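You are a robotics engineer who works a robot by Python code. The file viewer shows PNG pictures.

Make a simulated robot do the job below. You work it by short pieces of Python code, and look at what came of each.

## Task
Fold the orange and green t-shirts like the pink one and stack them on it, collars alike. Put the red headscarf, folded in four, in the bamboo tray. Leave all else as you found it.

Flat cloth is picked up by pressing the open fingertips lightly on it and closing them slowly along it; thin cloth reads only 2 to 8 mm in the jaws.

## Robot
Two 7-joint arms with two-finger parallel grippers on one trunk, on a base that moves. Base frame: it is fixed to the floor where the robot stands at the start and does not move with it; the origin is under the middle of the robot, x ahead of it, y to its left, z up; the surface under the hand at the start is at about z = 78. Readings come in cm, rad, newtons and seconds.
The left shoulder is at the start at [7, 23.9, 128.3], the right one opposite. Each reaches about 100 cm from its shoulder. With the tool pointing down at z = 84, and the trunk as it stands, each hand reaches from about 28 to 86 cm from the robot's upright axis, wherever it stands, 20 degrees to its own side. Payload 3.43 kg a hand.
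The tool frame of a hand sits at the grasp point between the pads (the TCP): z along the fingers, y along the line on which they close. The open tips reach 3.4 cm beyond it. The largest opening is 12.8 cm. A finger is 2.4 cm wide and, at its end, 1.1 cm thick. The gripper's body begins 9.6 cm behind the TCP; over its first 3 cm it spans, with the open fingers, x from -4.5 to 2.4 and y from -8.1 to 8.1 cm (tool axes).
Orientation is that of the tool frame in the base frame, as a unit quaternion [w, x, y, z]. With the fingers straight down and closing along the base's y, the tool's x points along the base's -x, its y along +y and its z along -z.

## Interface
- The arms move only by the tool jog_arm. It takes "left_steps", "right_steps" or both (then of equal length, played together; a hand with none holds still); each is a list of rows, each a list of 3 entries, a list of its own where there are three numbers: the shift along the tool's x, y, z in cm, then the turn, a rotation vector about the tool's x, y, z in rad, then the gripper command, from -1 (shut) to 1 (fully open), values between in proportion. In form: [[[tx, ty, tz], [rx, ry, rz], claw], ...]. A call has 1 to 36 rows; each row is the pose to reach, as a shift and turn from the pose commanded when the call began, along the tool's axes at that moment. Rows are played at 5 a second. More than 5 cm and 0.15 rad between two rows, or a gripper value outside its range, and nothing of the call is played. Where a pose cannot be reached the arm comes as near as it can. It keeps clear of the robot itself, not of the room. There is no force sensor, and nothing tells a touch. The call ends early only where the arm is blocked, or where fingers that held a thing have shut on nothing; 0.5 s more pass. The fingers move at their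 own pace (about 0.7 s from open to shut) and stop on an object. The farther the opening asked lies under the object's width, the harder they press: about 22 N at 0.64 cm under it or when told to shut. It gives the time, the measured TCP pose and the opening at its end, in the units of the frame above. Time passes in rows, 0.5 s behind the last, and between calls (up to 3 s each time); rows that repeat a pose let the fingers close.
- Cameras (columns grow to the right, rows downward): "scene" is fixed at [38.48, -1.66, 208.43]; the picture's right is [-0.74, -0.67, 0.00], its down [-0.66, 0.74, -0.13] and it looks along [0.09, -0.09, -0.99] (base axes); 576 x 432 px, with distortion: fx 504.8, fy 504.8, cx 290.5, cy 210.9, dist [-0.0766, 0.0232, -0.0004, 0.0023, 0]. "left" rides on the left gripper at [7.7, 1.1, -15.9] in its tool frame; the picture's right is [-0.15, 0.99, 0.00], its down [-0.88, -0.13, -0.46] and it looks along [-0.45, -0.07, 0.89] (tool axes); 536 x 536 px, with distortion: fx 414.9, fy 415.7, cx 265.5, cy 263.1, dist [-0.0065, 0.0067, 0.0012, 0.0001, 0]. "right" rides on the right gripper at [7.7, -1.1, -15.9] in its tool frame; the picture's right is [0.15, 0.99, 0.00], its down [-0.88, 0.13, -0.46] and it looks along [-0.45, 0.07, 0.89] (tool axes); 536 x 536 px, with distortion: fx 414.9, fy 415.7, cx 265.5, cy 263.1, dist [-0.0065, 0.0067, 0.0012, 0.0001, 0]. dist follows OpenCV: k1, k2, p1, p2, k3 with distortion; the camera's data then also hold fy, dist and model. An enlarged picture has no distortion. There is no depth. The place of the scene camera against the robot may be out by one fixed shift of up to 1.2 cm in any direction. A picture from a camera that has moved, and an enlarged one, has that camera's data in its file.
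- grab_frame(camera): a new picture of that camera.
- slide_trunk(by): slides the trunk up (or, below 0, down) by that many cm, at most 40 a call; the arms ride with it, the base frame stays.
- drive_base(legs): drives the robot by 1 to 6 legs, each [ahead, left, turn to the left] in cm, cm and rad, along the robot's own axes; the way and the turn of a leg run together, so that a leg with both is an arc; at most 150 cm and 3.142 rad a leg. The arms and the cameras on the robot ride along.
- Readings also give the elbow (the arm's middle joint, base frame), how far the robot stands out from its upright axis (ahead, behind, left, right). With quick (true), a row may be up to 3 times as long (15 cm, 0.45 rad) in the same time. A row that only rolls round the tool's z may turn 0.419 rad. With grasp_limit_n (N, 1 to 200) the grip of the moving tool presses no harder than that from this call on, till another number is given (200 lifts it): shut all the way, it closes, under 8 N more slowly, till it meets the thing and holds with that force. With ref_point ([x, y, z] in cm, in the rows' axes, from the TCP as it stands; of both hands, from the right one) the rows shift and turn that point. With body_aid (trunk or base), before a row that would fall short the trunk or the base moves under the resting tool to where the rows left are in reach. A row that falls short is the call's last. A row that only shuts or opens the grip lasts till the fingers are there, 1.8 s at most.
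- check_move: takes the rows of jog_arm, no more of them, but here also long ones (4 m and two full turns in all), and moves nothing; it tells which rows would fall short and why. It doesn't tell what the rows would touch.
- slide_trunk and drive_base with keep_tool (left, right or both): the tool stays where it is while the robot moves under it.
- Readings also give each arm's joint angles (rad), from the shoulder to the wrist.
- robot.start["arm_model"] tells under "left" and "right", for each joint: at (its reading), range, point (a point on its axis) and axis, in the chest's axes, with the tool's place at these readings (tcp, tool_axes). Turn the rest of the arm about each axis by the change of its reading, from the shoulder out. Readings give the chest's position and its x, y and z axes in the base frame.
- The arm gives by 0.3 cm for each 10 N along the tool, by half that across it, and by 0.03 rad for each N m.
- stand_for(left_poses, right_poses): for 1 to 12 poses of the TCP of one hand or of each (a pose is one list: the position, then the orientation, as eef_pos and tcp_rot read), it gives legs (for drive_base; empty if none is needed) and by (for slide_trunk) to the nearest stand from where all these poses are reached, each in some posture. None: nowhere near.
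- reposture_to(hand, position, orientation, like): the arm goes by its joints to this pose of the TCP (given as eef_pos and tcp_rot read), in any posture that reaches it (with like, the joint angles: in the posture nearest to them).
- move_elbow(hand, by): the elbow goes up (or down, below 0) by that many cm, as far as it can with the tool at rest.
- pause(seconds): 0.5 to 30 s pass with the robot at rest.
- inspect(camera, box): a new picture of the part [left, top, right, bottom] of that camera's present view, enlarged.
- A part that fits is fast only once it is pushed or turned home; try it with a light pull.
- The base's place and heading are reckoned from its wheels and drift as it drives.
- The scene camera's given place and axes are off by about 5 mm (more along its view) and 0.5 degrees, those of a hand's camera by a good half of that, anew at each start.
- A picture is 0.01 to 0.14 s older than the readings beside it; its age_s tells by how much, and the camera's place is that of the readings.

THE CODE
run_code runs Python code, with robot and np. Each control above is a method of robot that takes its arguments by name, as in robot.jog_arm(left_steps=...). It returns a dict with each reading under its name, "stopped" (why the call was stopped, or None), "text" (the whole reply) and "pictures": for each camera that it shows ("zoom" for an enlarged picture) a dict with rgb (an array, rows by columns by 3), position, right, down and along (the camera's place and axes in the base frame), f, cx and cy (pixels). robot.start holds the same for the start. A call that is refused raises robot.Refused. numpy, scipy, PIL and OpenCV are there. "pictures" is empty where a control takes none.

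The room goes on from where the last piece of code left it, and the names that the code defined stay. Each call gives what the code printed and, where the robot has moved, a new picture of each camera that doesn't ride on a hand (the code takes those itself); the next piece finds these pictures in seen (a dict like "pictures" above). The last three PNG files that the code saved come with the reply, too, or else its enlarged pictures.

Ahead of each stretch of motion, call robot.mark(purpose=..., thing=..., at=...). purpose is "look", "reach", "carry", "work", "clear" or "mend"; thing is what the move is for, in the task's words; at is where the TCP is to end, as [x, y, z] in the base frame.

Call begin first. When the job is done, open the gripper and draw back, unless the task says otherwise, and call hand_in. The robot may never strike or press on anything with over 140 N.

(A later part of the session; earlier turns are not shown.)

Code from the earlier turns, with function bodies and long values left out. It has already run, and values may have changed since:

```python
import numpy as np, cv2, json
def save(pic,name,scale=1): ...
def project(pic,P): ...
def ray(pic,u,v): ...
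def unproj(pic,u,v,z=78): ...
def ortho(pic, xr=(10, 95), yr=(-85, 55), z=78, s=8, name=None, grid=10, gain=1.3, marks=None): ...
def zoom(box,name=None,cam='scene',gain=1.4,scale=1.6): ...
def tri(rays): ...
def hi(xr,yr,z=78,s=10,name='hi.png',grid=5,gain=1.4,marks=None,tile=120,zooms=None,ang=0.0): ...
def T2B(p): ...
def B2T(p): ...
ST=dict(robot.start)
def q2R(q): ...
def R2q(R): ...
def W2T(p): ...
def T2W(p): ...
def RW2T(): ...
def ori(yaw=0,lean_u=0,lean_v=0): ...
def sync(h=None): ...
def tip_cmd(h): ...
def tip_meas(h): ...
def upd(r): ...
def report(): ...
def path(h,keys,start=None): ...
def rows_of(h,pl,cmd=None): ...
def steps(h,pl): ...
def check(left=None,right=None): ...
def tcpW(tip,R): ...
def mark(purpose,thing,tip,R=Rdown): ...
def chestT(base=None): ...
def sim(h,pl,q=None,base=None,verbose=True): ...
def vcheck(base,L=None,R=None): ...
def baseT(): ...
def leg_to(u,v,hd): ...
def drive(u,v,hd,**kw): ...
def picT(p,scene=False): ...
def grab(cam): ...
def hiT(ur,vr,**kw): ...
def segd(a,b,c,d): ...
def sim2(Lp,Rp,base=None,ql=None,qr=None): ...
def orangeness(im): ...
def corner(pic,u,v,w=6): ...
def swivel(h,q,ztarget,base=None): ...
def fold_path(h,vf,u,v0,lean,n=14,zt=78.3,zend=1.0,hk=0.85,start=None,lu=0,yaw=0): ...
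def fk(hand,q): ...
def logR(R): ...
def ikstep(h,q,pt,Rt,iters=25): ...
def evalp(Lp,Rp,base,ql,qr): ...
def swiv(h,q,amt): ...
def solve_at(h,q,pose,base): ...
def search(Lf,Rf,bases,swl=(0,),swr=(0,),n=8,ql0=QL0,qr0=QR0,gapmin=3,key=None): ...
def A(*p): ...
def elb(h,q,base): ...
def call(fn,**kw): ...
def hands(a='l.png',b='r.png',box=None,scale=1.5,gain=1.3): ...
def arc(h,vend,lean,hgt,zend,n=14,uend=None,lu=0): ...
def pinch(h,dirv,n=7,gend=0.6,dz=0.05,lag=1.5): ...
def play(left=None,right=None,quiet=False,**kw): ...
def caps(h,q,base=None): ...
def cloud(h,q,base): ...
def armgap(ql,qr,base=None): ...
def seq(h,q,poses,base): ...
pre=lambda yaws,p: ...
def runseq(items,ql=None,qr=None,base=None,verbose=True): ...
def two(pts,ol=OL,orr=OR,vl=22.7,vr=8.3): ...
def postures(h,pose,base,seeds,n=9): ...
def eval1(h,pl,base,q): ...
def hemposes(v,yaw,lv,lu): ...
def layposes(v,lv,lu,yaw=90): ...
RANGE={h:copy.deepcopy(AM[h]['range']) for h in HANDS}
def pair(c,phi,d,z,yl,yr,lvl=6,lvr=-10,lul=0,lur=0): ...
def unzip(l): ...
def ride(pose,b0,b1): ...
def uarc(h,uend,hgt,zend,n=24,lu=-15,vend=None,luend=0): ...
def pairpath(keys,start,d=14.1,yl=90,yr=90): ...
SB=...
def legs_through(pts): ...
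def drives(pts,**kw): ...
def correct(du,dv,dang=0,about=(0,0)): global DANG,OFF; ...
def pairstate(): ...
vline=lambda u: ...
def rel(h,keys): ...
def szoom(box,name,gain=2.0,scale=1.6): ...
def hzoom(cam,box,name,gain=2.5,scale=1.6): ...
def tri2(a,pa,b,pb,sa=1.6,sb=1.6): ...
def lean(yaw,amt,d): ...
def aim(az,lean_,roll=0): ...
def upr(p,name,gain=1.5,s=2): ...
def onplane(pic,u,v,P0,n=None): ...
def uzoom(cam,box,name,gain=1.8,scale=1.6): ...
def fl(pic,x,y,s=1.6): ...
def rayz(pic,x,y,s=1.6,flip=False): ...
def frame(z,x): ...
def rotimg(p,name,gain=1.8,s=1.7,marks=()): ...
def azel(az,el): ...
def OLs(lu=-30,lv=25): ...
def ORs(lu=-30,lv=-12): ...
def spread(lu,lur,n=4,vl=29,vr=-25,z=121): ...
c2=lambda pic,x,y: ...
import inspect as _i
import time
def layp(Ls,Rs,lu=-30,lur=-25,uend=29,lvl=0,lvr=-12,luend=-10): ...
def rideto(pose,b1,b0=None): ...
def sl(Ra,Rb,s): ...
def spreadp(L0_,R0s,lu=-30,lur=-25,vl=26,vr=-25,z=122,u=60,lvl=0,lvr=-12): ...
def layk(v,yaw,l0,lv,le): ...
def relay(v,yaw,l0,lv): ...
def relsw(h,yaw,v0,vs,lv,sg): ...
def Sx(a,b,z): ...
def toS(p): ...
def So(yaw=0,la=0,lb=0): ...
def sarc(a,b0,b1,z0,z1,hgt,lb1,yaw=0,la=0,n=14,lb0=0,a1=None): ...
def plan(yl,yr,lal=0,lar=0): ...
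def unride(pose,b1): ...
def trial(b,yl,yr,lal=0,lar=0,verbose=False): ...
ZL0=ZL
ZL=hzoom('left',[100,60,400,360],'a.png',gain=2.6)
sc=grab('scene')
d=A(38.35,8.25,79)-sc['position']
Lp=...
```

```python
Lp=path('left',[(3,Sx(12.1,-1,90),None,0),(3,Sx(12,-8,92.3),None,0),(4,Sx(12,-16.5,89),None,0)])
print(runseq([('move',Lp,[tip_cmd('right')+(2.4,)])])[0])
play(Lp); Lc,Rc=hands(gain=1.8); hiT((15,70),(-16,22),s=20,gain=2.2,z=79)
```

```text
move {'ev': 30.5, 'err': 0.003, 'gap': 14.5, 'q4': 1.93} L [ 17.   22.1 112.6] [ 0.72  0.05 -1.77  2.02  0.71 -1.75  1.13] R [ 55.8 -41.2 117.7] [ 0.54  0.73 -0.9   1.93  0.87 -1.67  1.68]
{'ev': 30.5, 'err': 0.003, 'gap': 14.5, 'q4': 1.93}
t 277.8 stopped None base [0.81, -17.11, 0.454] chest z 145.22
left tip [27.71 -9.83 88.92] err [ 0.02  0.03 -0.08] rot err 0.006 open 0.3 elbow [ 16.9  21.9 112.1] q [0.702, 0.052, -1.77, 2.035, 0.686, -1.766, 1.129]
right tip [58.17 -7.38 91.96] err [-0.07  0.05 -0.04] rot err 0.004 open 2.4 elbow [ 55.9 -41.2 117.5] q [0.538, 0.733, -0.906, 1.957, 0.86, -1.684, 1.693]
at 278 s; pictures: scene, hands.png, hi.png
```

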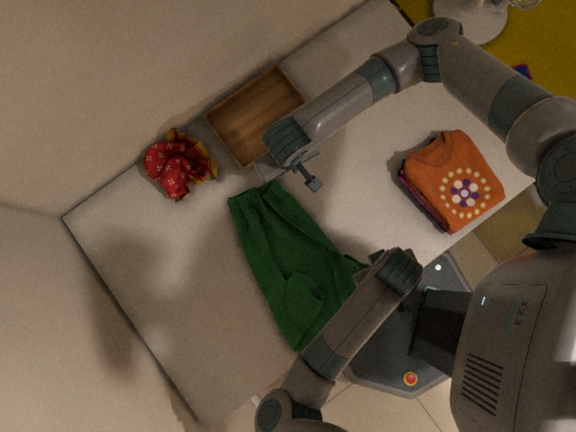

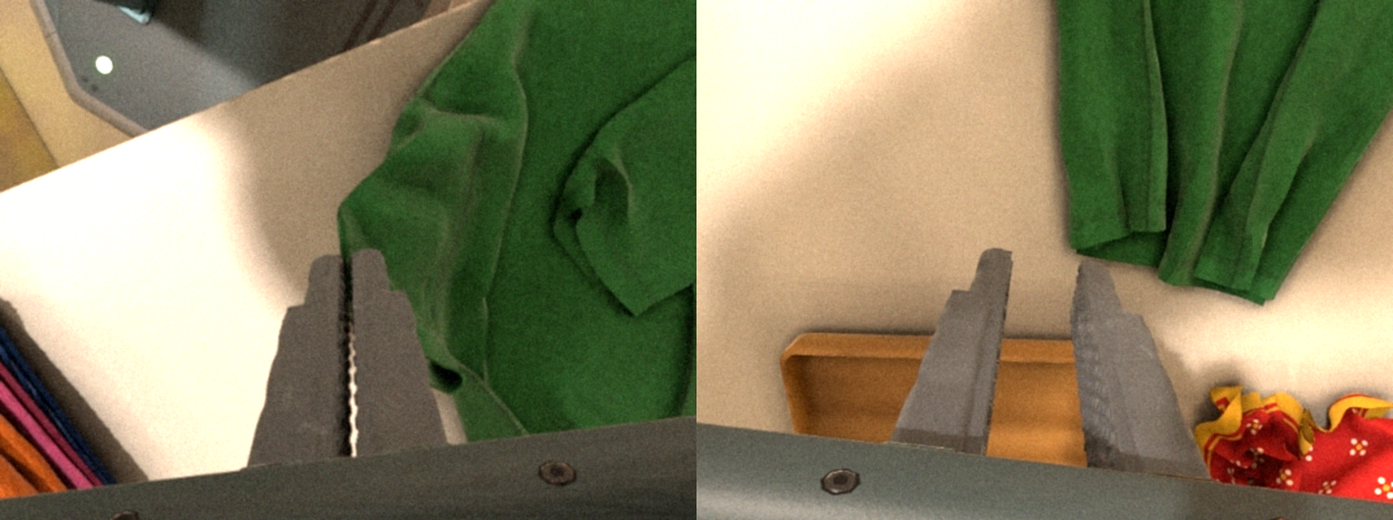

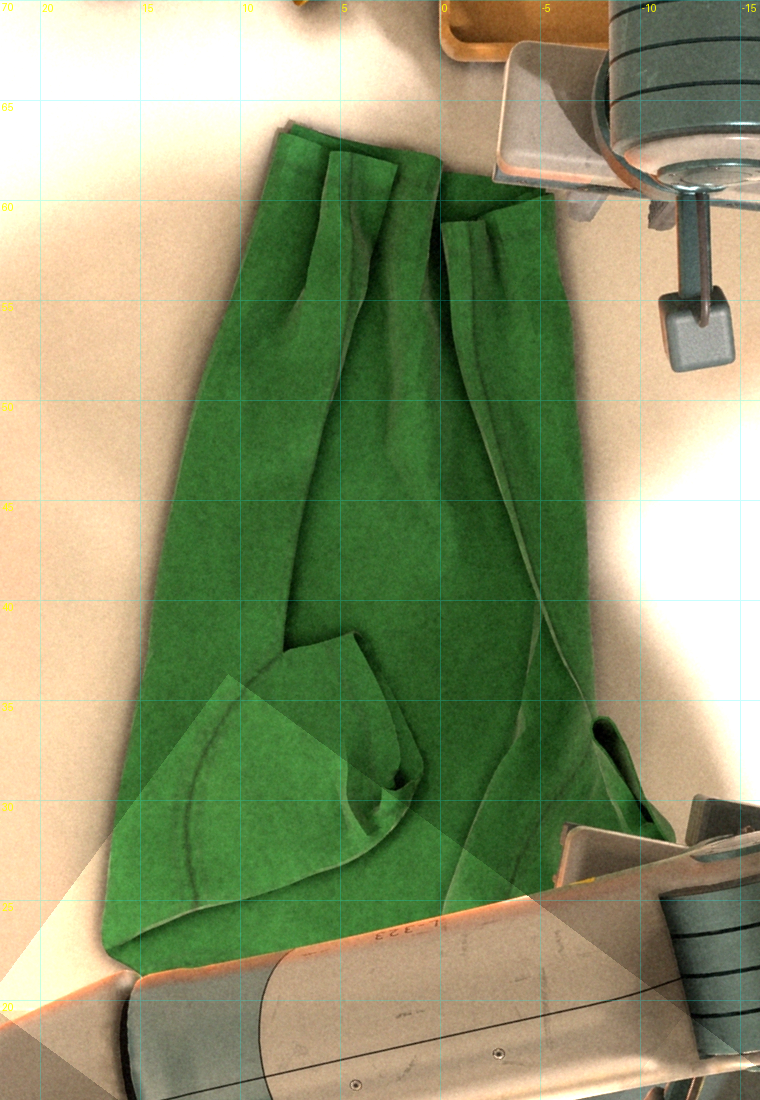

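```python
Lp=path('left',[(3,Sx(12,-9,91.5),So(0,0,5),0),(3,Sx(12,-1.5,88.5),So(0,0,15),0),(3,Sx(12,3.0,83.5),So(0,0,25),0),(2,Sx(12,4.2,80.8),So(0,0,30),0)])
print(runseq([('move',Lp,[tip_cmd('right')+(2.4,)])])[0])
mark('mend','green t-shirt',Sx(12,4.2,80.8),So(0,0,30))
play(Lp); Lc,Rc=hands(gain=1.8); hiT((15,70),(-16,22),s=20,gain=2.2,z=79)
```

```text
move {'ev': 36.7, 'err': 0.0, 'gap': 14.5, 'q4': 1.54} L [  4.9  35.9 116.6] [ 0.74  0.49 -1.49  1.54  1.39 -1.16  0.09] R [ 55.8 -41.2 117.7] [ 0.54  0.73 -0.9   1.93  0.87 -1.67  1.68]
{'ev': 36.7, 'err': 0.0, 'gap': 14.5, 'q4': 1.54}
t 280.6 stopped None base [0.81, -17.11, 0.454] chest z 145.21
left tip [31.51 10.54 80.79] err [ 0.05  0.05 -0.01] rot err 0.001 open 0.3 elbow [  4.7  36.3 116.6] q [0.738, 0.504, -1.487, 1.571, 1.37, -1.154, 0.105]
right tip [58.13 -7.38 91.98] err [-0.11  0.05 -0.02] rot err 0.004 open 2.4 elbow [ 55.9 -41.3 117.5] q [0.536, 0.735, -0.906, 1.958, 0.86, -1.682, 1.695]
at 281 s; pictures: scene, hands.png, hi.png
```

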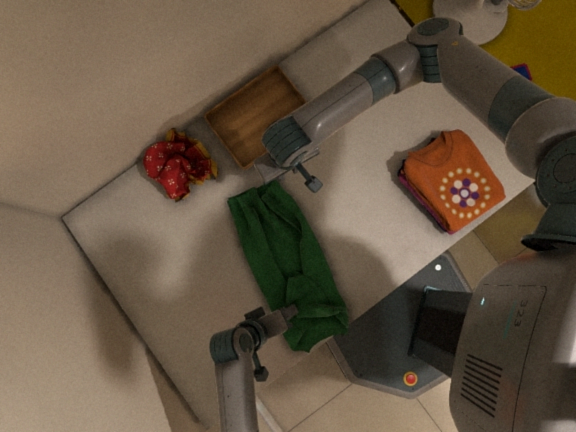

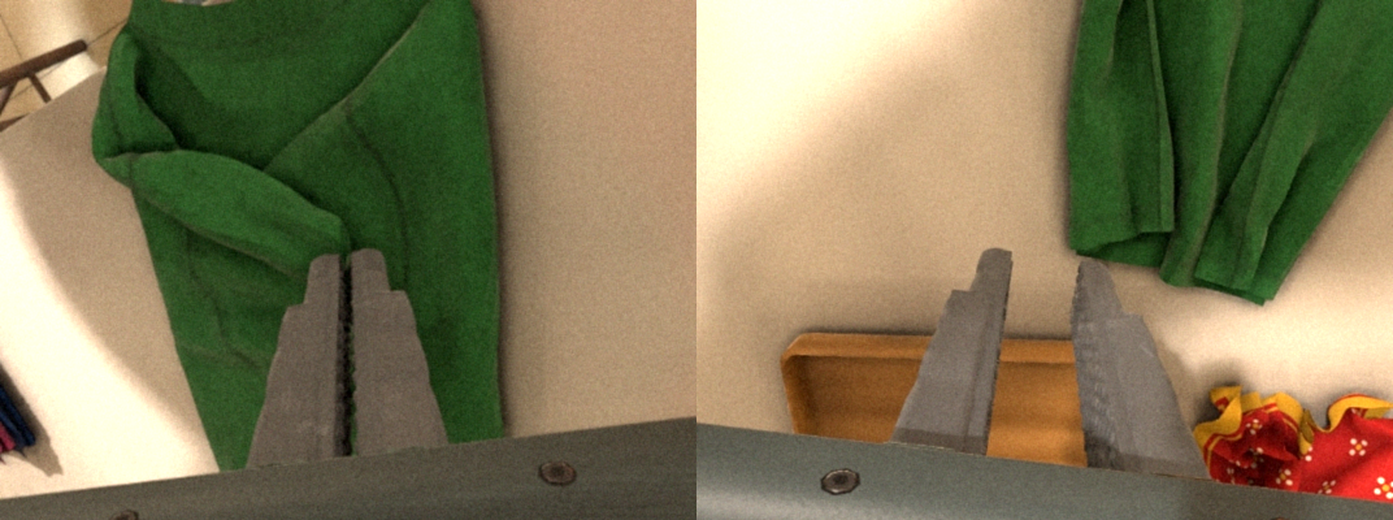

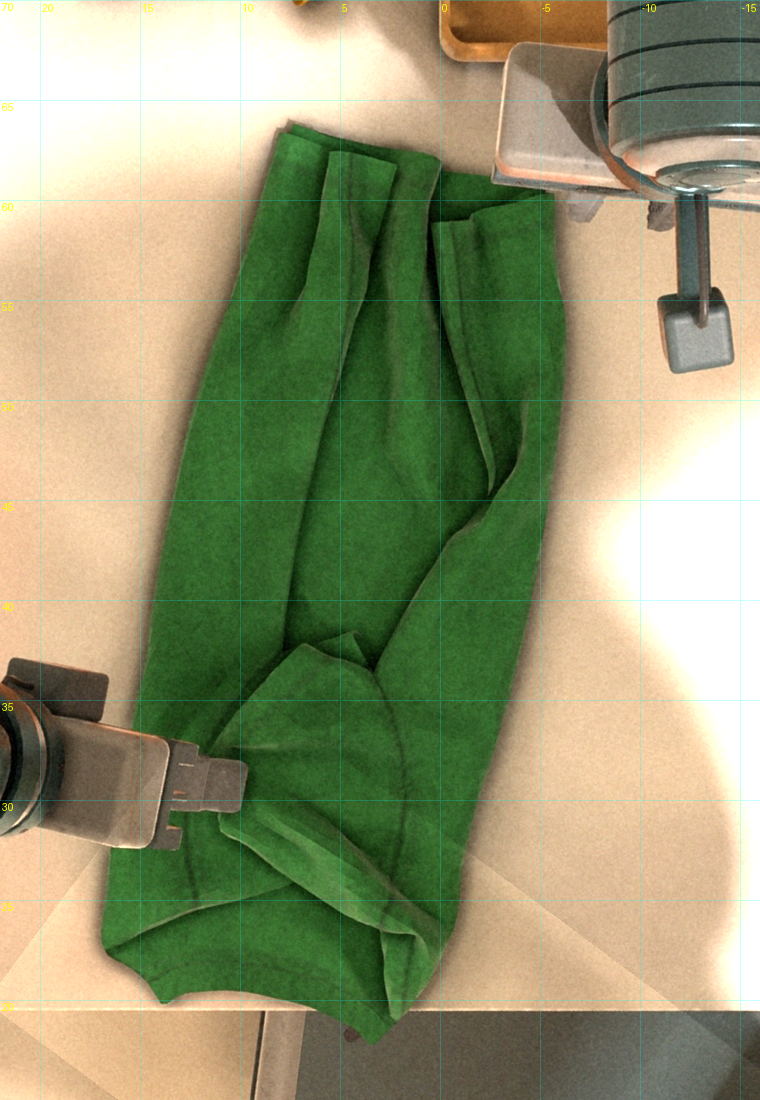

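```python
hiT((16,42),(-6,18),s=38,gain=3.2,tile=70,z=79.5,name='a.png')
ZL=hzoom('left',[50,0,350,300],'b.png',gain=2.8)
ZS=szoom([290,280,370,360],'c.png',gain=3.2)
```

```text
at 281 s; pictures: a.png, b.png, c.png
```

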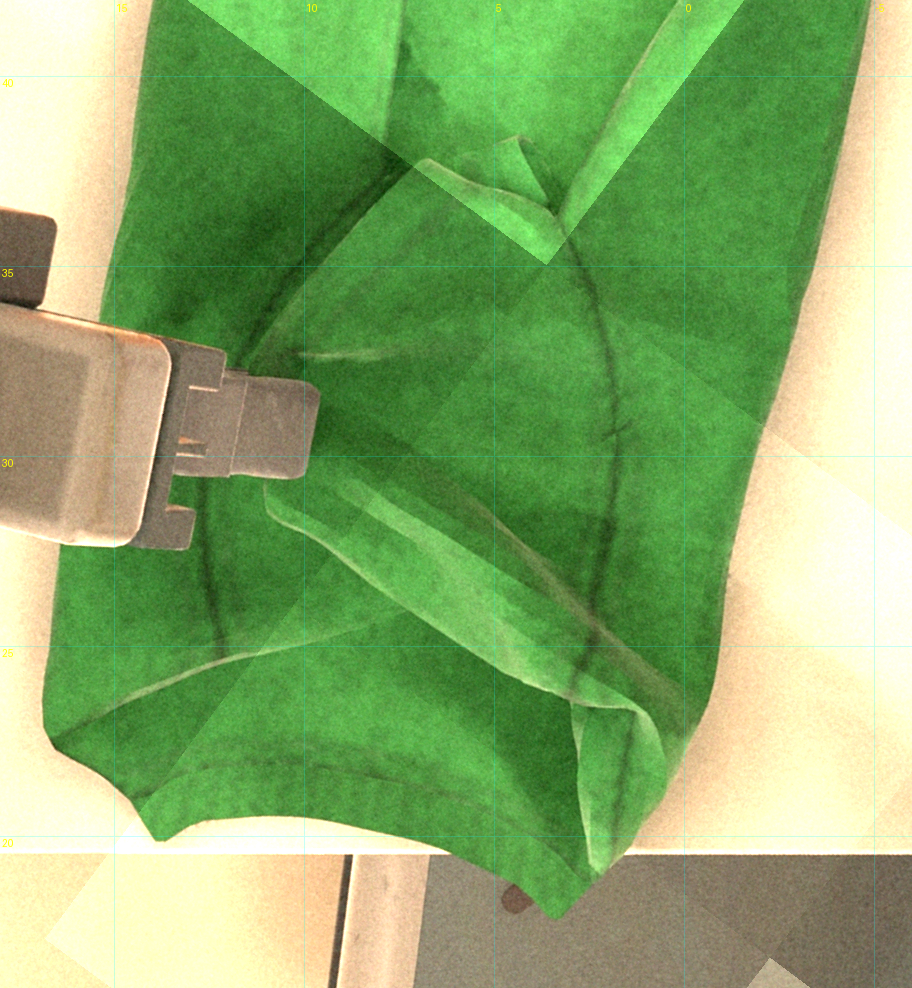

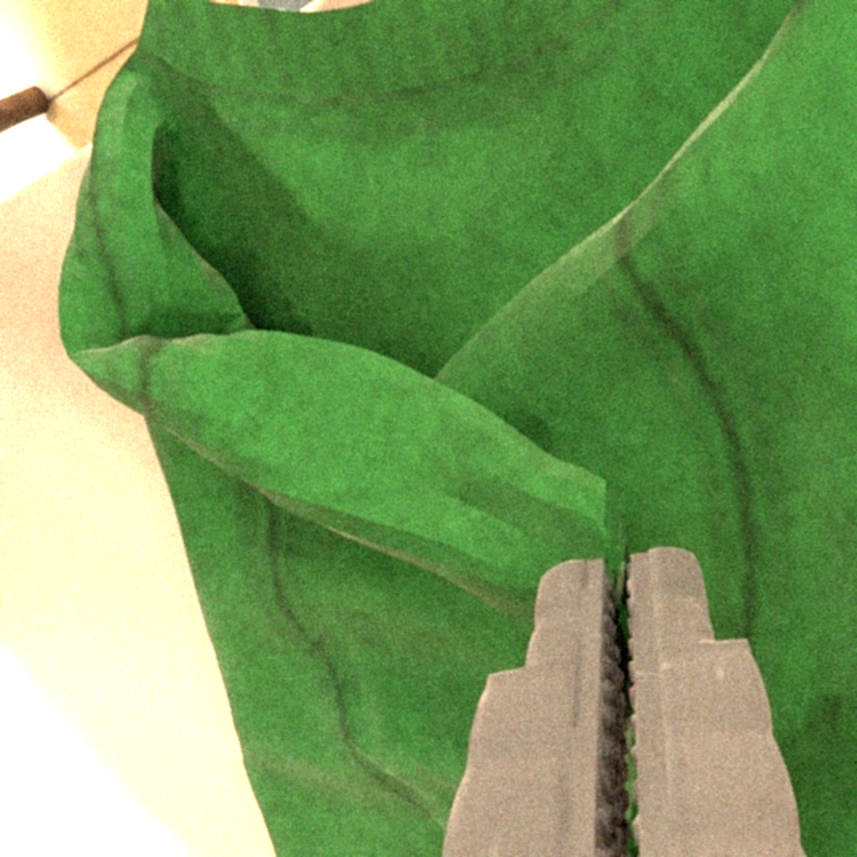

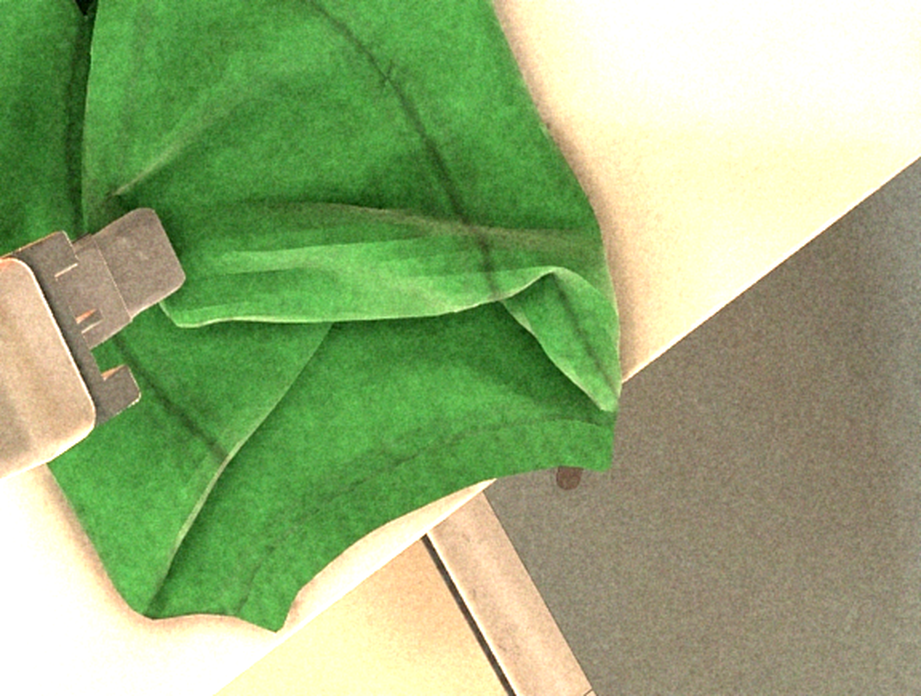

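```python
Lp=path('left',[(2,Sx(13.2,4.4,80.8),So(-12,0,28),0),(4,Sx(13.2,5.4,81.2),So(-12,0,22),2.6),(4,Sx(13.2,8.0,87),So(0,0,12),3.0)])
print(steps('left',Lp),runseq([('move',Lp,[tip_cmd('right')+(2.4,)])])[0])
mark('clear','green t-shirt',Sx(13.2,8,87),So(0,0,12))
play(Lp); Lc,Rc=hands(gain=1.8); hiT((16,42),(-6,18),s=38,gain=3.2,tile=70,z=79.5,name='a.png')
```

```text
move {'ev': 38.2, 'err': 0.001, 'gap': 20.8, 'q4': 1.54} L [  6.9  38.2 120.1] [ 0.87  0.5  -1.53  1.81  1.09 -1.34  0.46] R [ 55.8 -41.2 117.7] [ 0.54  0.73 -0.9   1.93  0.87 -1.67  1.68]
(2.21, 0.106) {'ev': 38.2, 'err': 0.001, 'gap': 20.8, 'q4': 1.54}
t 283.2 stopped None base [0.81, -17.11, 0.454] chest z 145.2
left tip [33.32 14.02 86.96] err [-0.01  0.01 -0.04] rot err 0.002 open 2.89 elbow [  6.9  38.5 120. ] q [0.862, 0.517, -1.532, 1.838, 1.075, -1.339, 0.471]
right tip [58.15 -7.38 91.96] err [-0.09  0.05 -0.04] rot err 0.004 open 2.4 elbow [ 55.9 -41.3 117.5] q [0.536, 0.735, -0.906, 1.958, 0.86, -1.684, 1.695]
at 283 s; pictures: scene, hands.png, a.png
```

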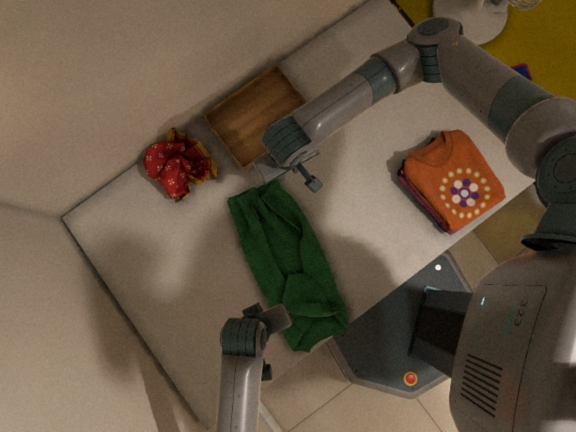

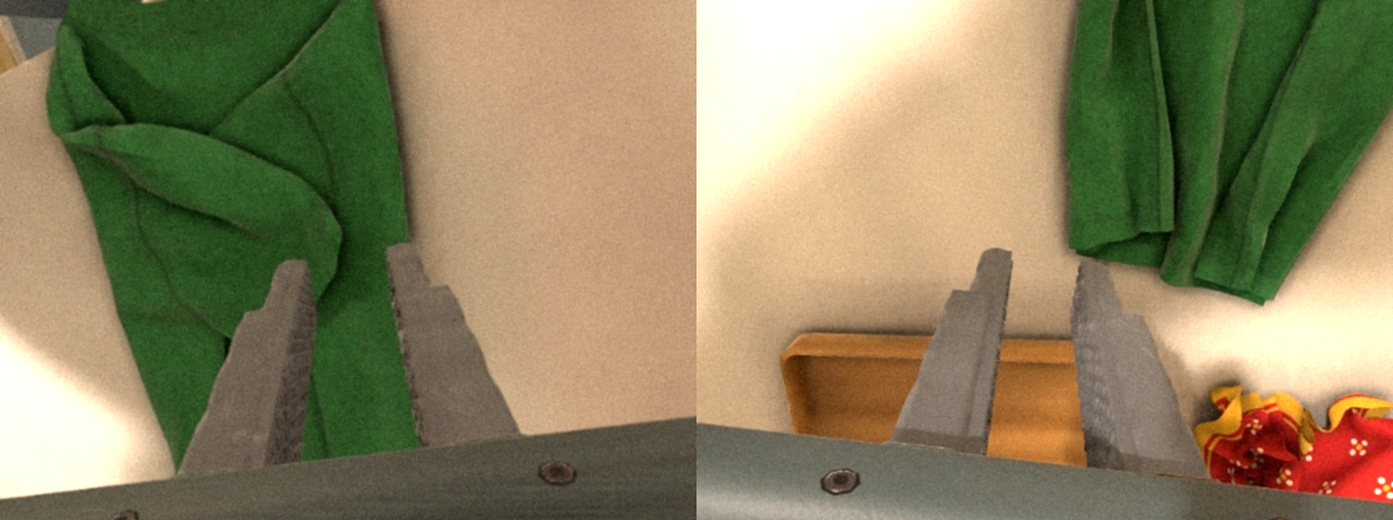

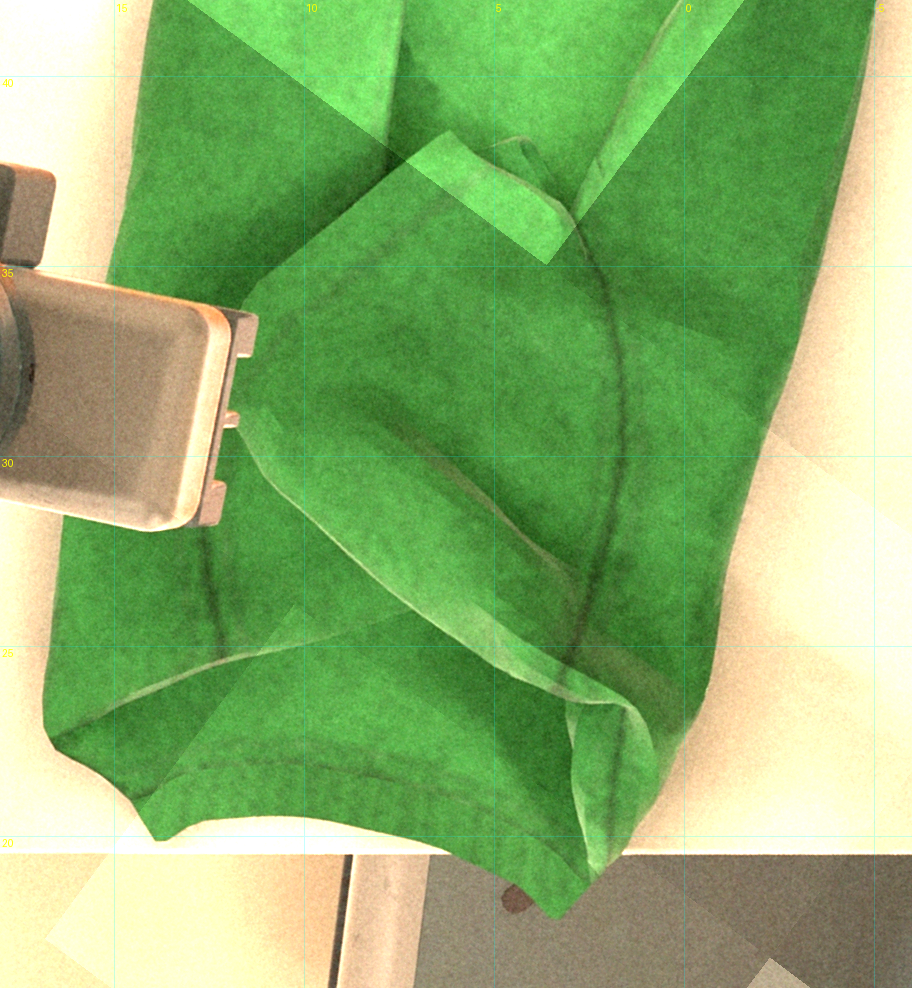

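```python
sc=grab('scene'); d=A(23.4,1.5,79.5)-sc['position']
print(tri([(Lc['position'],ray(Lc,65/1.3,137/1.3)),(sc['position'],d/np.linalg.norm(d))]))
Lp=path('left',[(5,A(25.2,3.0,85.5),ori(-25,0,-4),3.6),(5,A(23.9,4.2,79.0),ori(-25,0,0),3.6),(1,None,None,3.6),(4,A(24.5,4.5,87),None,3.6)])
print(steps('left',Lp),runseq([('move',Lp,[tip_cmd('right')+(2.4,)])])[0])
mark('mend','green t-shirt',A(23.9,4.2,79),ori(-25))
play(Lp); Lc,Rc=hands(gain=1.8)
```

```text
(array([23.9 ,  1.58, 81.79]), [0.24, 0.24])
move {'ev': 37.1, 'err': 0.002, 'gap': 18.6, 'q4': 1.92} L [  8.7  34.3 116.5] [ 0.8   0.4  -1.77  2.14  0.71 -1.57  0.71] R [ 55.8 -41.2 117.7] [ 0.54  0.73 -0.9   1.93  0.87 -1.67  1.68]
(4.19, 0.075) {'ev': 37.1, 'err': 0.002, 'gap': 18.6, 'q4': 1.92}
t 286.7 stopped None base [0.81, -17.11, 0.454] chest z 145.19
left tip [24.48  4.51 86.94] err [-0.02  0.01 -0.06] rot err 0.006 open 3.59 elbow [  8.7  34.4 116.2] q [0.792, 0.405, -1.777, 2.157, 0.686, -1.583, 0.723]
right tip [58.16 -7.4  91.96] err [-0.08  0.03 -0.04] rot err 0.004 open 2.4 elbow [ 55.9 -41.3 117.4] q [0.538, 0.735, -0.906, 1.957, 0.86, -1.684, 1.693]
at 287 s; pictures: scene, hands.png
```

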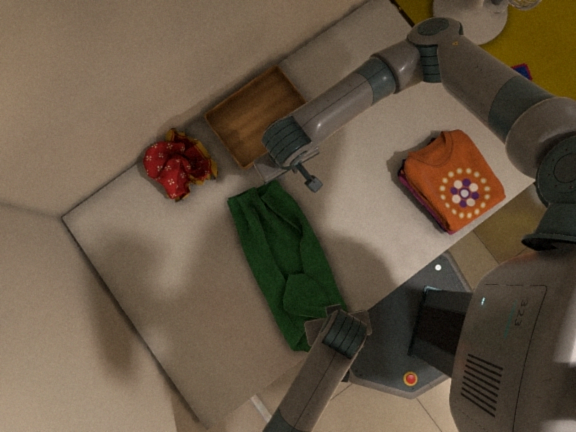

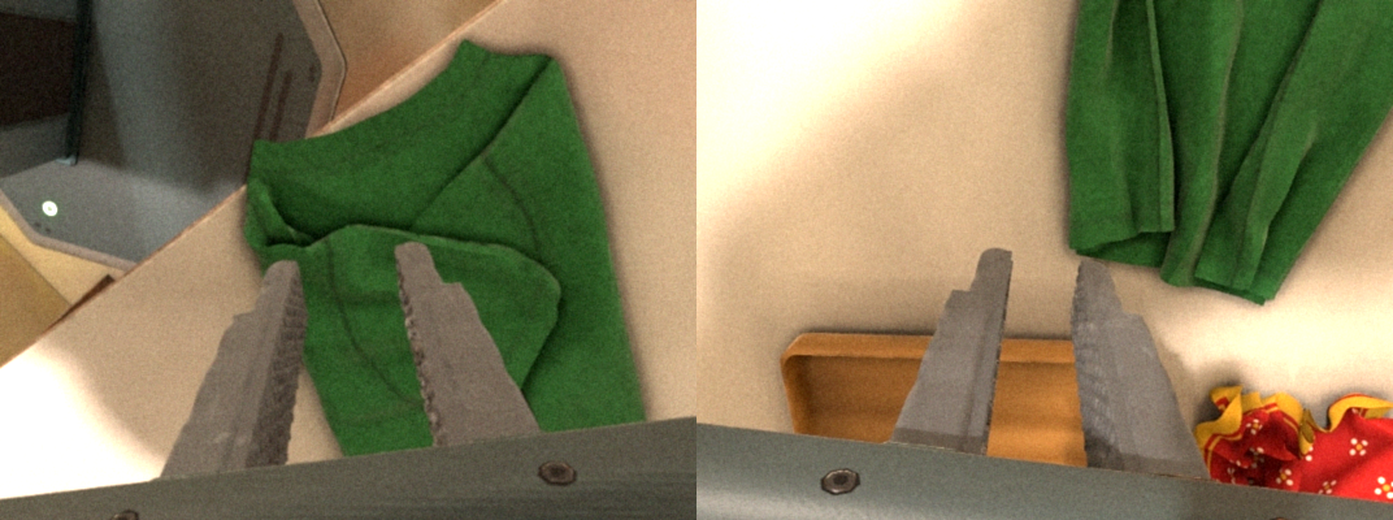

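```python
print('SB',SB)
def aarc(b0,b1,a0,a1,z0,z1,hgt,yaw,lb,la1=-25,n=22,lamid=-12):
    out=[]
    for i in range(1,n+1):
        s=i/n; s=0.5*s+0.5*(3*s*s-2*s**3); an=np.pi*s; w=(1-np.cos(an))/2; w=0.6*w+0.4*s
        sb=np.clip((s-0.08)/0.3,0,1)
        out.append((Sx(a0+(a1-a0)*w,b0+(b1-b0)*sb,z0+hgt*np.sin(an)+(z1-z0)*s),So(yaw,lamid*np.sin(an)+la1*s,lb),0))
    return out
def hemtrial(b,yl=-90,lbl=9,lbr=-9,sw=0,ride_=True):
    pl_=(Sx(41.6,5.6,88),So(yl,0,lbl),3.6);pr_=(Sx(41.1,-4.9,88),So(90,0,lbr),3.6)
    ul,ur=unride(pl_,b),unride(pr_,b)
    La=path('left',[(14,)+ul]);Ra=path('right',[(14,)+ur])
    q0=swiv('left',ST['left_joint angles'],sw)
    m0,ql,qr=evalp(La,Ra,baseT()+(145.2,),q0,ST['right_joint angles'])
    Ld=path('left',[(3,Sx(39.9,5.6,78.1),None,0)],start=pl_)+aarc(5.6,7.0,39.9,7,78.1,81,15,yl,lbl)
    Rd=path('right',[(3,Sx(39.4,-4.9,78.1),None,0)],start=pr_)+aarc(-4.9,-6.6,39.4,7,78.1,81,15,90,lbr)
    m1,ql2,qr2=evalp(Ld,Rd,b+(145.2,),ql,qr)
    return m0,m1,ql2,qr2,ul,ur
for b in [baseT(),(4,-18,28),(4,-18,20),(0,-21,20),(0,-22,10),(-5,-22,15),(-5,-20,25)]:
  for sw in (0,-1.0):
    m0,m1,ql,qr,ul,ur=hemtrial(tuple(b),sw=sw); print(np.round(b,1),sw,m0,m1,ql,qr,ul[0])
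```

```text
SB (3, 2, -60, 145.2)
[  4.4 -17.3  38.4] 0 {'ev': 34.3, 'err': 0.096, 'gap': 3.0, 'q4': 0.86} {'ev': 40.4, 'err': 0.156, 'gap': 5.6, 'q4': 0.74} [ 0.58  0.78 -1.58  1.98  0.52 -0.8  -1.01] [ 0.89 -0.13 -2.32  1.85  0.6  -1.73  1.67] [60.82  6.48 88.  ]
[  4.4 -17.3  38.4] -1.0 {'ev': 30.1, 'err': 0.109, 'gap': 3.0, 'q4': 0.87} {'ev': 42.4, 'err': 0.166, 'gap': 5.6, 'q4': 0.73} [ 0.73  0.77 -1.77  1.98  0.46 -0.74 -0.85] [ 0.89 -0.13 -2.32  1.85  0.6  -1.73  1.67] [60.82  6.48 88.  ]
[  4 -18  28] 0 {'ev': 35.9, 'err': 0.001, 'gap': 4.1, 'q4': 1.0} {'ev': 44.7, 'err': 0.064, 'gap': 5.6, 'q4': 0.74} [ 0.7   0.92 -1.82  2.04  0.26 -0.7  -0.59] [ 0.8  -0.15 -2.23  1.78  0.47 -1.76  1.39] [55.89 17.03 88.  ]
[  4 -18  28] -1.0 {'ev': 32.7, 'err': 0.001, 'gap': 4.1, 'q4': 1.0} {'ev': 42.5, 'err': 0.064, 'gap': 5.6, 'q4': 0.74} [ 0.46  0.93 -1.5   2.04  0.38 -0.75 -0.85] [ 0.8  -0.15 -2.23  1.78  0.47 -1.76  1.39] [55.89 17.03 88.  ]
[  4 -18  20] 0 {'ev': 38.4, 'err': 0.002, 'gap': 4.8, 'q4': 1.19} {'ev': 45.7, 'err': 0.099, 'gap': 5.6, 'q4': 0.97} [ 0.53  1.03 -1.71  2.09  0.12 -0.7  -0.47] [ 0.69 -0.11 -2.12  1.74  0.31 -1.75  1.13] [50.61 23.86 88.  ]
[  4 -18  20] -1.0 {'ev': 35.6, 'err': 0.002, 'gap': 4.8, 'q4': 1.19} {'ev': 44.0, 'err': 0.099, 'gap': 5.6, 'q4': 0.97} [ 0.24  1.03 -1.33  2.09  0.27 -0.73 -0.75] [ 0.69 -0.11 -2.12  1.74  0.31 -1.75  1.13] [50.61 23.86 88.  ]
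[  0 -21  20] 0 {'ev': 38.6, 'err': 0.003, 'gap': 4.8, 'q4': 0.96} {'ev': 43.3, 'err': 0.027, 'gap': 5.6, 'q4': 0.67} [ 0.65  1.03 -1.75  2.01  0.27 -0.62 -0.54] [ 0.77 -0.16 -2.11  1.67  0.4  -1.7   1.11] [53.46 27.97 88.  ]
[  0 -21  20] -1.0 {'ev': 35.8, 'err': 0.003, 'gap': 4.8, 'q4': 0.96} {'ev': 41.7, 'err': 0.027, 'gap': 5.6, 'q4': 0.67} [ 0.4   1.03 -1.41  2.01  0.4  -0.68 -0.8 ] [ 0.77 -0.16 -2.11  1.67  0.4  -1.7   1.11] [53.46 27.97 88.  ]
[  0 -22  10] 0 {'ev': 42.3, 'err': 0.003, 'gap': 5.6, 'q4': 1.19} {'ev': 43.6, 'err': 0.075, 'gap': 5.6, 'q4': 0.95} [ 0.52  1.17 -1.72  2.05  0.01 -0.58 -0.25] [ 0.47 -0.15 -1.83  1.58  0.05 -1.72  0.62] [44.39 36.68 88.  ]
[  0 -22  10] -1.0 {'ev': 39.9, 'err': 0.003, 'gap': 5.6, 'q4': 1.19} {'ev': 42.9, 'err': 0.075, 'gap': 5.6, 'q4': 0.95} [ 0.22  1.17 -1.34  2.05  0.17 -0.59 -0.51] [ 0.47 -0.15 -1.83  1.58  0.05 -1.72  0.62] [44.39 36.68 88.  ]
[ -5 -22  15] 0 {'ev': 39.8, 'err': 0.003, 'gap': 5.3, 'q4': 0.75} {'ev': 42.5, 'err': 0.011, 'gap': 5.5, 'q4': 0.34} [ 0.67  1.05 -1.72  1.96  0.32 -0.58 -0.52] [ 0.79 -0.16 -2.06  1.6   0.39 -1.61  0.96] [53.53 34.97 88.  ]
[ -5 -22  15] -1.0 {'ev': 37.0, 'err': 0.003, 'gap': 5.3, 'q4': 0.75} {'ev': 41.3, 'err': 0.011, 'gap': 5.5, 'q4': 0.34} [ 0.41  1.05 -1.38  1.96  0.45 -0.65 -0.78] [ 0.79 -0.16 -2.06  1.6   0.39 -1.61  0.96] [53.53 34.97 88.  ]
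[ -5 -20  25] 0 {'ev': 36.3, 'err': 0.04, 'gap': 4.4, 'q4': 0.47} {'ev': 42.8, 'err': 0.124, 'gap': 5.0, 'q4': 0.4} [ 0.9   0.84 -1.93  1.9   0.4  -0.61 -0.54] [ 0.88 -0.05 -2.13  1.73  0.46 -1.63  1.19] [62.32 23.7  88.  ]
[ -5 -20  25] -1.0 {'ev': 33.0, 'err': 0.04, 'gap': 4.4, 'q4': 0.47} {'ev': 39.0, 'err': 0.123, 'gap': 5.0, 'q4': 0.4} [ 0.43  0.85 -1.28  1.9   0.6  -0.8  -1.06] [ 0.88 -0.05 -2.13  1.73  0.46 -1.63  1.19] [62.32 23.7  88.  ]
at 287 s; pictures: none, as the robot has not moved
```

```python
print(type(RANGE),RANGE if not isinstance(RANGE,dict) else RANGE['left'])
def hemtrial(b,yl=-90,lbl=9,lbr=-9,sw=0,la1=-10,lamid=-5,la0=0):
    pl_=(Sx(41.6,5.6,88),So(yl,la0,lbl),3.6);pr_=(Sx(41.1,-4.9,88),So(90,la0,lbr),3.6)
    ul,ur=unride(pl_,b),unride(pr_,b)
    La=path('left',[(10,)+ul]);Ra=path('right',[(10,)+ur])
    q0=swiv('left',ST['left_joint angles'],sw)
    m0,ql,qr=evalp(La,Ra,baseT()+(145.2,),q0,ST['right_joint angles'])
    Ld=path('left',[(2,Sx(39.9,5.6,78.1),None,0)],start=pl_)+aarc(5.6,7.0,39.9,7,78.1,81,15,yl,lbl,la1,10,lamid)
    Rd=path('right',[(2,Sx(39.4,-4.9,78.1),None,0)],start=pr_)+aarc(-4.9,-6.6,39.4,7,78.1,81,15,90,lbr,la1,10,lamid)
    m1,ql2,qr2=evalp(Ld,Rd,b+(145.2,),ql,qr)
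    return m0,m1,ql2,qr2,ul,ur
res=[];t0=time.time()
for b in [(4,-20,30),(4,-22,22),(0,-22,25),(0,-20,32),(-3,-22,20),(4,-18,20)]:
  for yl in (-90,90):
    for lbl,lbr in ((9,-9),(3,-15),(-3,-20)):
      for la1 in (-10,5):
        for sw in (0,-1.2):
            m0,m1,ql,qr,ul,ur=hemtrial(b,yl,lbl,lbr,sw,la1)
            res.append((max(m0['ev'],m1['ev']),max(m0['err'],m1['err']),min(m0['gap'],m1['gap']),b,yl,lbl,la1,sw,m0['ev'],m1['q4']))
good=[r for r in res if r[1]<0.03 and r[2]>2]; good.sort()
for r in good[:25]: print(r)
print(time.time()-t0,len(good))
```

```text
<class 'dict'> [[-0.9119200000000001, 2.72706], [-0.16143000000000002, 2.3256300000000003], [-2.3256300000000003, 2.3256300000000003], [0.27491, 2.27327], [-2.6223400000000003, 2.6223400000000003], [-1.76713, 1.76713], [-2.76197, 2.76197]]
(36.7, 0.001, 3.9, (0, -22, 25), -90, -3, 5, -1.2, 33.0, 0.62)
(36.9, 0.002, 4.3, (-3, -22, 20), -90, -3, 5, -1.2, 34.3, 0.52)
(37.4, 0.003, 4.2, (0, -22, 25), -90, 3, 5, -1.2, 33.7, 0.54)
(37.6, 0.002, 4.3, (-3, -22, 20), -90, -3, 5, 0, 37.1, 0.52)
(37.6, 0.002, 4.7, (-3, -22, 20), -90, 3, 5, -1.2, 35.0, 0.43)
(37.7, 0.001, 3.9, (0, -22, 25), -90, -3, 5, 0, 36.0, 0.62)
(37.9, 0.003, 3.4, (4, -20, 30), -90, -3, 5, -1.2, 31.4, 0.78)
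(37.9, 0.003, 4.4, (0, -22, 25), -90, 9, 5, -1.2, 34.2, 0.38)
(38.3, 0.002, 3.9, (0, -22, 25), -90, -3, -10, -1.2, 33.0, 0.62)
(38.3, 0.018, 4.8, (-3, -22, 20), -90, 9, 5, -1.2, 35.6, 0.37)
(38.4, 0.0, 4.1, (4, -22, 22), -90, -3, 5, -1.2, 34.8, 0.99)
(38.6, 0.002, 4.3, (-3, -22, 20), -90, -3, -10, -1.2, 34.3, 0.52)
(38.6, 0.003, 3.7, (4, -20, 30), -90, 3, 5, -1.2, 32.0, 0.73)
(38.7, 0.003, 4.2, (0, -22, 25), -90, 3, 5, 0, 36.6, 0.54)
(38.7, 0.003, 4.7, (-3, -22, 20), -90, 3, 5, 0, 37.8, 0.43)
(38.9, 0.003, 4.2, (0, -22, 25), -90, 3, -10, -1.2, 33.7, 0.54)
(39.1, 0.003, 3.4, (4, -20, 30), -90, -3, 5, 0, 34.9, 0.78)
(39.1, 0.003, 3.9, (4, -20, 30), -90, 9, 5, -1.2, 32.7, 0.65)
(39.2, 0.0, 4.1, (4, -22, 22), -90, -3, 5, 0, 37.3, 0.99)
(39.2, 0.0, 4.5, (4, -22, 22), -90, 3, 5, -1.2, 35.5, 0.95)
(39.2, 0.003, 4.4, (0, -22, 25), -90, 9, -10, -1.2, 34.2, 0.38)
(39.3, 0.002, 4.7, (-3, -22, 20), -90, 3, -10, -1.2, 35.0, 0.43)
(39.3, 0.003, 3.4, (4, -20, 30), -90, -3, -10, -1.2, 31.4, 0.78)
(39.4, 0.003, 4.4, (0, -22, 25), -90, 9, 5, 0, 37.3, 0.38)
(39.4, 0.018, 4.8, (-3, -22, 20), -90, 9, 5, 0, 38.4, 0.37)
3.3470163345336914 58
at 287 s; pictures: none, as the robot has not moved
```

```python
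for b in [(4,-20,30),(3,-21,28),(2,-22,28),(4,-22,30),(4,-20,34),(1,-21,30)]:
    for lbl,lbr in ((0,-12),):
      for la1 in (0,10):
        for sw in (-1.2,-2.2):
            m0,m1,ql,qr,ul,ur=hemtrial(b,-90,lbl,lbr,sw,la1,0); print(b,la1,sw,m0,m1,ql,qr)
print(elb('left',swiv('left',ST['left_joint angles'],-1.2),baseT()+(145.2,)),elb('left',swiv('left',ST['left_joint angles'],-2.2),baseT()+(145.2,)))
```

```text
(4, -20, 30) 0 -1.2 {'ev': 31.7, 'err': 0.003, 'gap': 2.4, 'q4': 1.02} {'ev': 38.5, 'err': 0.0, 'gap': 3.9, 'q4': 0.76} [ 0.75  0.7  -1.67  1.96  0.73 -1.29 -0.85] [ 0.47  0.23 -1.6   1.91  0.32 -1.51  0.78]
(4, -20, 30) 0 -2.2 {'ev': 31.7, 'err': 0.003, 'gap': 2.4, 'q4': 1.02} {'ev': 38.5, 'err': 0.0, 'gap': 3.9, 'q4': 0.76} [ 0.75  0.7  -1.67  1.96  0.73 -1.29 -0.85] [ 0.47  0.23 -1.6   1.91  0.32 -1.51  0.78]
(4, -20, 30) 10 -1.2 {'ev': 31.7, 'err': 0.003, 'gap': 2.4, 'q4': 1.02} {'ev': 37.2, 'err': 0.0, 'gap': 3.9, 'q4': 0.76} [ 0.8   0.61 -1.67  1.86  0.9  -1.42 -0.9 ] [ 0.46  0.3  -1.51  1.9   0.49 -1.36  0.67]
(4, -20, 30) 10 -2.2 {'ev': 31.7, 'err': 0.003, 'gap': 2.4, 'q4': 1.02} {'ev': 37.2, 'err': 0.0, 'gap': 3.9, 'q4': 0.76} [ 0.8   0.61 -1.67  1.86  0.9  -1.42 -0.9 ] [ 0.46  0.3  -1.51  1.9   0.49 -1.36  0.67]
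(3, -21, 28) 0 -1.2 {'ev': 32.5, 'err': 0.003, 'gap': 2.6, 'q4': 1.01} {'ev': 38.1, 'err': 0.001, 'gap': 3.9, 'q4': 0.74} [ 0.75  0.73 -1.64  1.95  0.74 -1.27 -0.86] [ 0.5   0.2  -1.61  1.87  0.35 -1.49  0.75]
(3, -21, 28) 0 -2.2 {'ev': 32.5, 'err': 0.003, 'gap': 2.6, 'q4': 1.01} {'ev': 38.1, 'err': 0.001, 'gap': 3.9, 'q4': 0.74} [ 0.75  0.73 -1.64  1.95  0.74 -1.27 -0.86] [ 0.5   0.2  -1.61  1.87  0.35 -1.49  0.75]
(3, -21, 28) 10 -1.2 {'ev': 32.5, 'err': 0.003, 'gap': 2.6, 'q4': 1.01} {'ev': 36.8, 'err': 0.0, 'gap': 3.9, 'q4': 0.74} [ 0.8   0.64 -1.64  1.85  0.91 -1.41 -0.91] [ 0.49  0.26 -1.52  1.86  0.53 -1.35  0.64]
(3, -21, 28) 10 -2.2 {'ev': 32.5, 'err': 0.003, 'gap': 2.6, 'q4': 1.01} {'ev': 36.8, 'err': 0.0, 'gap': 3.9, 'q4': 0.74} [ 0.8   0.64 -1.64  1.85  0.91 -1.41 -0.91] [ 0.49  0.26 -1.52  1.86  0.53 -1.35  0.64]
(2, -22, 28) 0 -1.2 {'ev': 32.6, 'err': 0.003, 'gap': 2.6, 'q4': 0.94} {'ev': 37.2, 'err': 0.001, 'gap': 3.9, 'q4': 0.65} [ 0.76  0.73 -1.63  1.92  0.77 -1.26 -0.9 ] [ 0.52  0.19 -1.59  1.84  0.38 -1.48  0.74]
(2, -22, 28) 0 -2.2 {'ev': 32.6, 'err': 0.003, 'gap': 2.6, 'q4': 0.94} {'ev': 37.2, 'err': 0.001, 'gap': 3.9, 'q4': 0.65} [ 0.76  0.73 -1.63  1.92  0.77 -1.26 -0.9 ] [ 0.52  0.19 -1.59  1.84  0.38 -1.48  0.74]
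(2, -22, 28) 10 -1.2 {'ev': 32.6, 'err': 0.003, 'gap': 2.6, 'q4': 0.94} {'ev': 35.9, 'err': 0.001, 'gap': 3.9, 'q4': 0.65} [ 0.81  0.64 -1.63  1.82  0.93 -1.4  -0.95] [ 0.51  0.25 -1.51  1.83  0.55 -1.34  0.62]
(2, -22, 28) 10 -2.2 {'ev': 32.6, 'err': 0.003, 'gap': 2.6, 'q4': 0.94} {'ev': 35.9, 'err': 0.001, 'gap': 3.9, 'q4': 0.65} [ 0.81  0.64 -1.63  1.82  0.93 -1.4  -0.95] [ 0.51  0.25 -1.51  1.83  0.55 -1.34  0.62]
(4, -22, 30) 0 -1.2 {'ev': 32.3, 'err': 0.003, 'gap': 2.4, 'q4': 1.01} {'ev': 37.3, 'err': 0.0, 'gap': 3.9, 'q4': 0.75} [ 0.76  0.73 -1.65  1.95  0.75 -1.27 -0.9 ] [ 0.49  0.19 -1.6   1.86  0.34 -1.5   0.78]
(4, -22, 30) 0 -2.2 {'ev': 32.3, 'err': 0.003, 'gap': 2.4, 'q4': 1.01} {'ev': 37.3, 'err': 0.0, 'gap': 3.9, 'q4': 0.75} [ 0.76  0.73 -1.65  1.95  0.75 -1.27 -0.9 ] [ 0.49  0.19 -1.6   1.86  0.34 -1.5   0.78]
(4, -22, 30) 10 -1.2 {'ev': 32.3, 'err': 0.003, 'gap': 2.4, 'q4': 1.01} {'ev': 36.0, 'err': 0.0, 'gap': 3.9, 'q4': 0.75} [ 0.81  0.64 -1.65  1.84  0.91 -1.4  -0.95] [ 0.49  0.26 -1.52  1.86  0.51 -1.35  0.67]
(4, -22, 30) 10 -2.2 {'ev': 32.3, 'err': 0.003, 'gap': 2.4, 'q4': 1.01} {'ev': 36.0, 'err': 0.0, 'gap': 3.9, 'q4': 0.75} [ 0.81  0.64 -1.65  1.84  0.91 -1.4  -0.95] [ 0.49  0.26 -1.52  1.86  0.51 -1.35  0.67]
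(4, -20, 34) 0 -1.2 {'ev': 30.7, 'err': 0.003, 'gap': 2.0, 'q4': 0.91} {'ev': 38.5, 'err': 0.047, 'gap': 3.9, 'q4': 0.71} [ 0.88  0.62 -1.81  1.92  0.78 -1.23 -0.83] [ 0.45  0.27 -1.57  1.94  0.3  -1.52  0.82]
(4, -20, 34) 0 -2.2 {'ev': 30.7, 'err': 0.003, 'gap': 2.0, 'q4': 0.91} {'ev': 38.5, 'err': 0.047, 'gap': 3.9, 'q4': 0.71} [ 0.88  0.62 -1.81  1.92  0.78 -1.23 -0.83] [ 0.45  0.27 -1.57  1.94  0.3  -1.52  0.82]
(4, -20, 34) 10 -1.2 {'ev': 30.7, 'err': 0.003, 'gap': 2.0, 'q4': 0.91} {'ev': 37.0, 'err': 0.047, 'gap': 3.9, 'q4': 0.71} [ 0.92  0.52 -1.81  1.81  0.96 -1.35 -0.89] [ 0.44  0.34 -1.48  1.94  0.47 -1.36  0.71]
(4, -20, 34) 10 -2.2 {'ev': 30.7, 'err': 0.003, 'gap': 2.0, 'q4': 0.91} {'ev': 37.0, 'err': 0.047, 'gap': 3.9, 'q4': 0.71} [ 0.92  0.52 -1.81  1.81  0.96 -1.35 -0.89] [ 0.44  0.34 -1.48  1.94  0.47 -1.36  0.71]
(1, -21, 30) 0 -1.2 {'ev': 31.7, 'err': 0.003, 'gap': 2.4, 'q4': 0.82} {'ev': 38.3, 'err': 0.046, 'gap': 3.9, 'q4': 0.61} [ 0.94  0.64 -1.86  1.89  0.82 -1.17 -0.79] [ 0.5   0.24 -1.56  1.88  0.37 -1.47  0.74]
(1, -21, 30) 0 -2.2 {'ev': 31.7, 'err': 0.003, 'gap': 2.4, 'q4': 0.82} {'ev': 38.3, 'err': 0.046, 'gap': 3.9, 'q4': 0.61} [ 0.94  0.64 -1.86  1.89  0.82 -1.17 -0.79] [ 0.5   0.24 -1.56  1.88  0.37 -1.47  0.74]
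(1, -21, 30) 10 -1.2 {'ev': 31.7, 'err': 0.003, 'gap': 2.4, 'q4': 0.82} {'ev': 36.7, 'err': 0.046, 'gap': 3.9, 'q4': 0.61} [ 0.97  0.55 -1.85  1.77  1.02 -1.29 -0.87] [ 0.5   0.31 -1.48  1.87  0.55 -1.33  0.62]
(1, -21, 30) 10 -2.2 {'ev': 31.7, 'err': 0.003, 'gap': 2.4, 'q4': 0.82} {'ev': 36.7, 'err': 0.046, 'gap': 3.9, 'q4': 0.61} [ 0.97  0.55 -1.85  1.77  1.02 -1.29 -0.87] [ 0.5   0.31 -1.48  1.87  0.55 -1.33  0.62]
[  1.6  29.6 110.3] [  1.6  29.6 110.3]
at 287 s; pictures: none, as the robot has not moved
```

```python
mark('reach','green t-shirt',Sx(41.6,5.8,85),So(-90))
call('move_elbow',hand='left',by=-6)
drive(3,-22,28)
pl_=(Sx(41.6,5.8,85),So(-90,0,0),3.6);pr_=(Sx(41.1,-5.2,85.4),So(90,0,-12),3.6)
l0,r0=tip_cmd('left'),tip_cmd('right')
La=path('left',[(8,(l0[0]+pl_[0])/2+A(0,4,4),sl(l0[1],pl_[1],8/15),3.6),(7,)+pl_]);Ra=path('right',[(9,(r0[0]+pr_[0])/2+A(0,-1,2),sl(r0[1],pr_[1],9/15),3.6),(6,)+pr_])
m=runseq([('move',La,Ra)])[0]; print(steps('left',La),steps('right',Ra),m); check(La,Ra)
if m['gap']>2 and m['ev']<36 and steps('right',Ra)[1]<0.149:
    play(La,Ra); Lc,Rc=hands(gain=1.6)
```

```text
t 288.1 stopped None base [0.81, -17.11, 0.454] chest z 145.22
left tip [24.54  4.5  86.89] err [0. 0. 0.] rot err 0.0 open 3.59 elbow [  2.2  29.7 110.3] q [0.522, 0.415, -1.463, 2.152, 0.567, -1.763, 0.469]
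right tip [58.17 -7.39 91.95] err [0. 0. 0.] rot err 0.0 open 2.4 elbow [ 55.9 -41.3 117.5] q [0.538, 0.733, -0.906, 1.955, 0.86, -1.682, 1.693]
t 290.1 stopped None base [-1.91, -21.76, 0.274] chest z 145.22
left tip [26.59 -4.06 86.93] err [0. 0. 0.] rot err 0.0 open 3.59 elbow [  9.1  24.7 110.3] q [0.522, 0.417, -1.461, 2.154, 0.571, -1.763, 0.471]
right tip [ 57.55 -21.79  91.97] err [0. 0. 0.] rot err 0.0 open 2.4 elbow [ 49.2 -54.7 117.5] q [0.539, 0.733, -0.904, 1.951, 0.867, -1.684, 1.689]
baseT [  2.7 -22.4  28. ]
move {'ev': 29.1, 'err': 0.003, 'gap': 4.4, 'q4': 0.88} L [ 30.6  17.1 123. ] [ 1.02  0.02 -1.49  0.88  1.09 -1.28 -1.33] R [ 53.  -42.5 118.4] [ 0.79  0.5  -1.3   1.57  0.87 -1.23  0.14]
(2.83, 0.076) (2.22, 0.112) {'ev': 29.1, 'err': 0.003, 'gap': 4.4, 'q4': 0.88}
every row is in reach {'left': (2.83, 0.076), 'right': (2.22, 0.112)}
t 293.6 stopped None base [-1.91, -21.76, 0.274] chest z 145.17
left tip [60.93  6.57 85.05] err [ 0.07 -0.11  0.05] rot err 0.003 open 3.59 elbow [ 30.4  18.5 122.5] q [1.005, 0.051, -1.468, 0.965, 1.059, -1.309, -1.286]
right tip [58.41 -4.12 85.47] err [ 0.05 -0.07  0.07] rot err 0.003 open 3.7 elbow [ 53.3 -42.9 118.1] q [0.78, 0.51, -1.299, 1.616, 0.852, -1.244, 0.155]
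at 294 s; pictures: scene, hands.png
```

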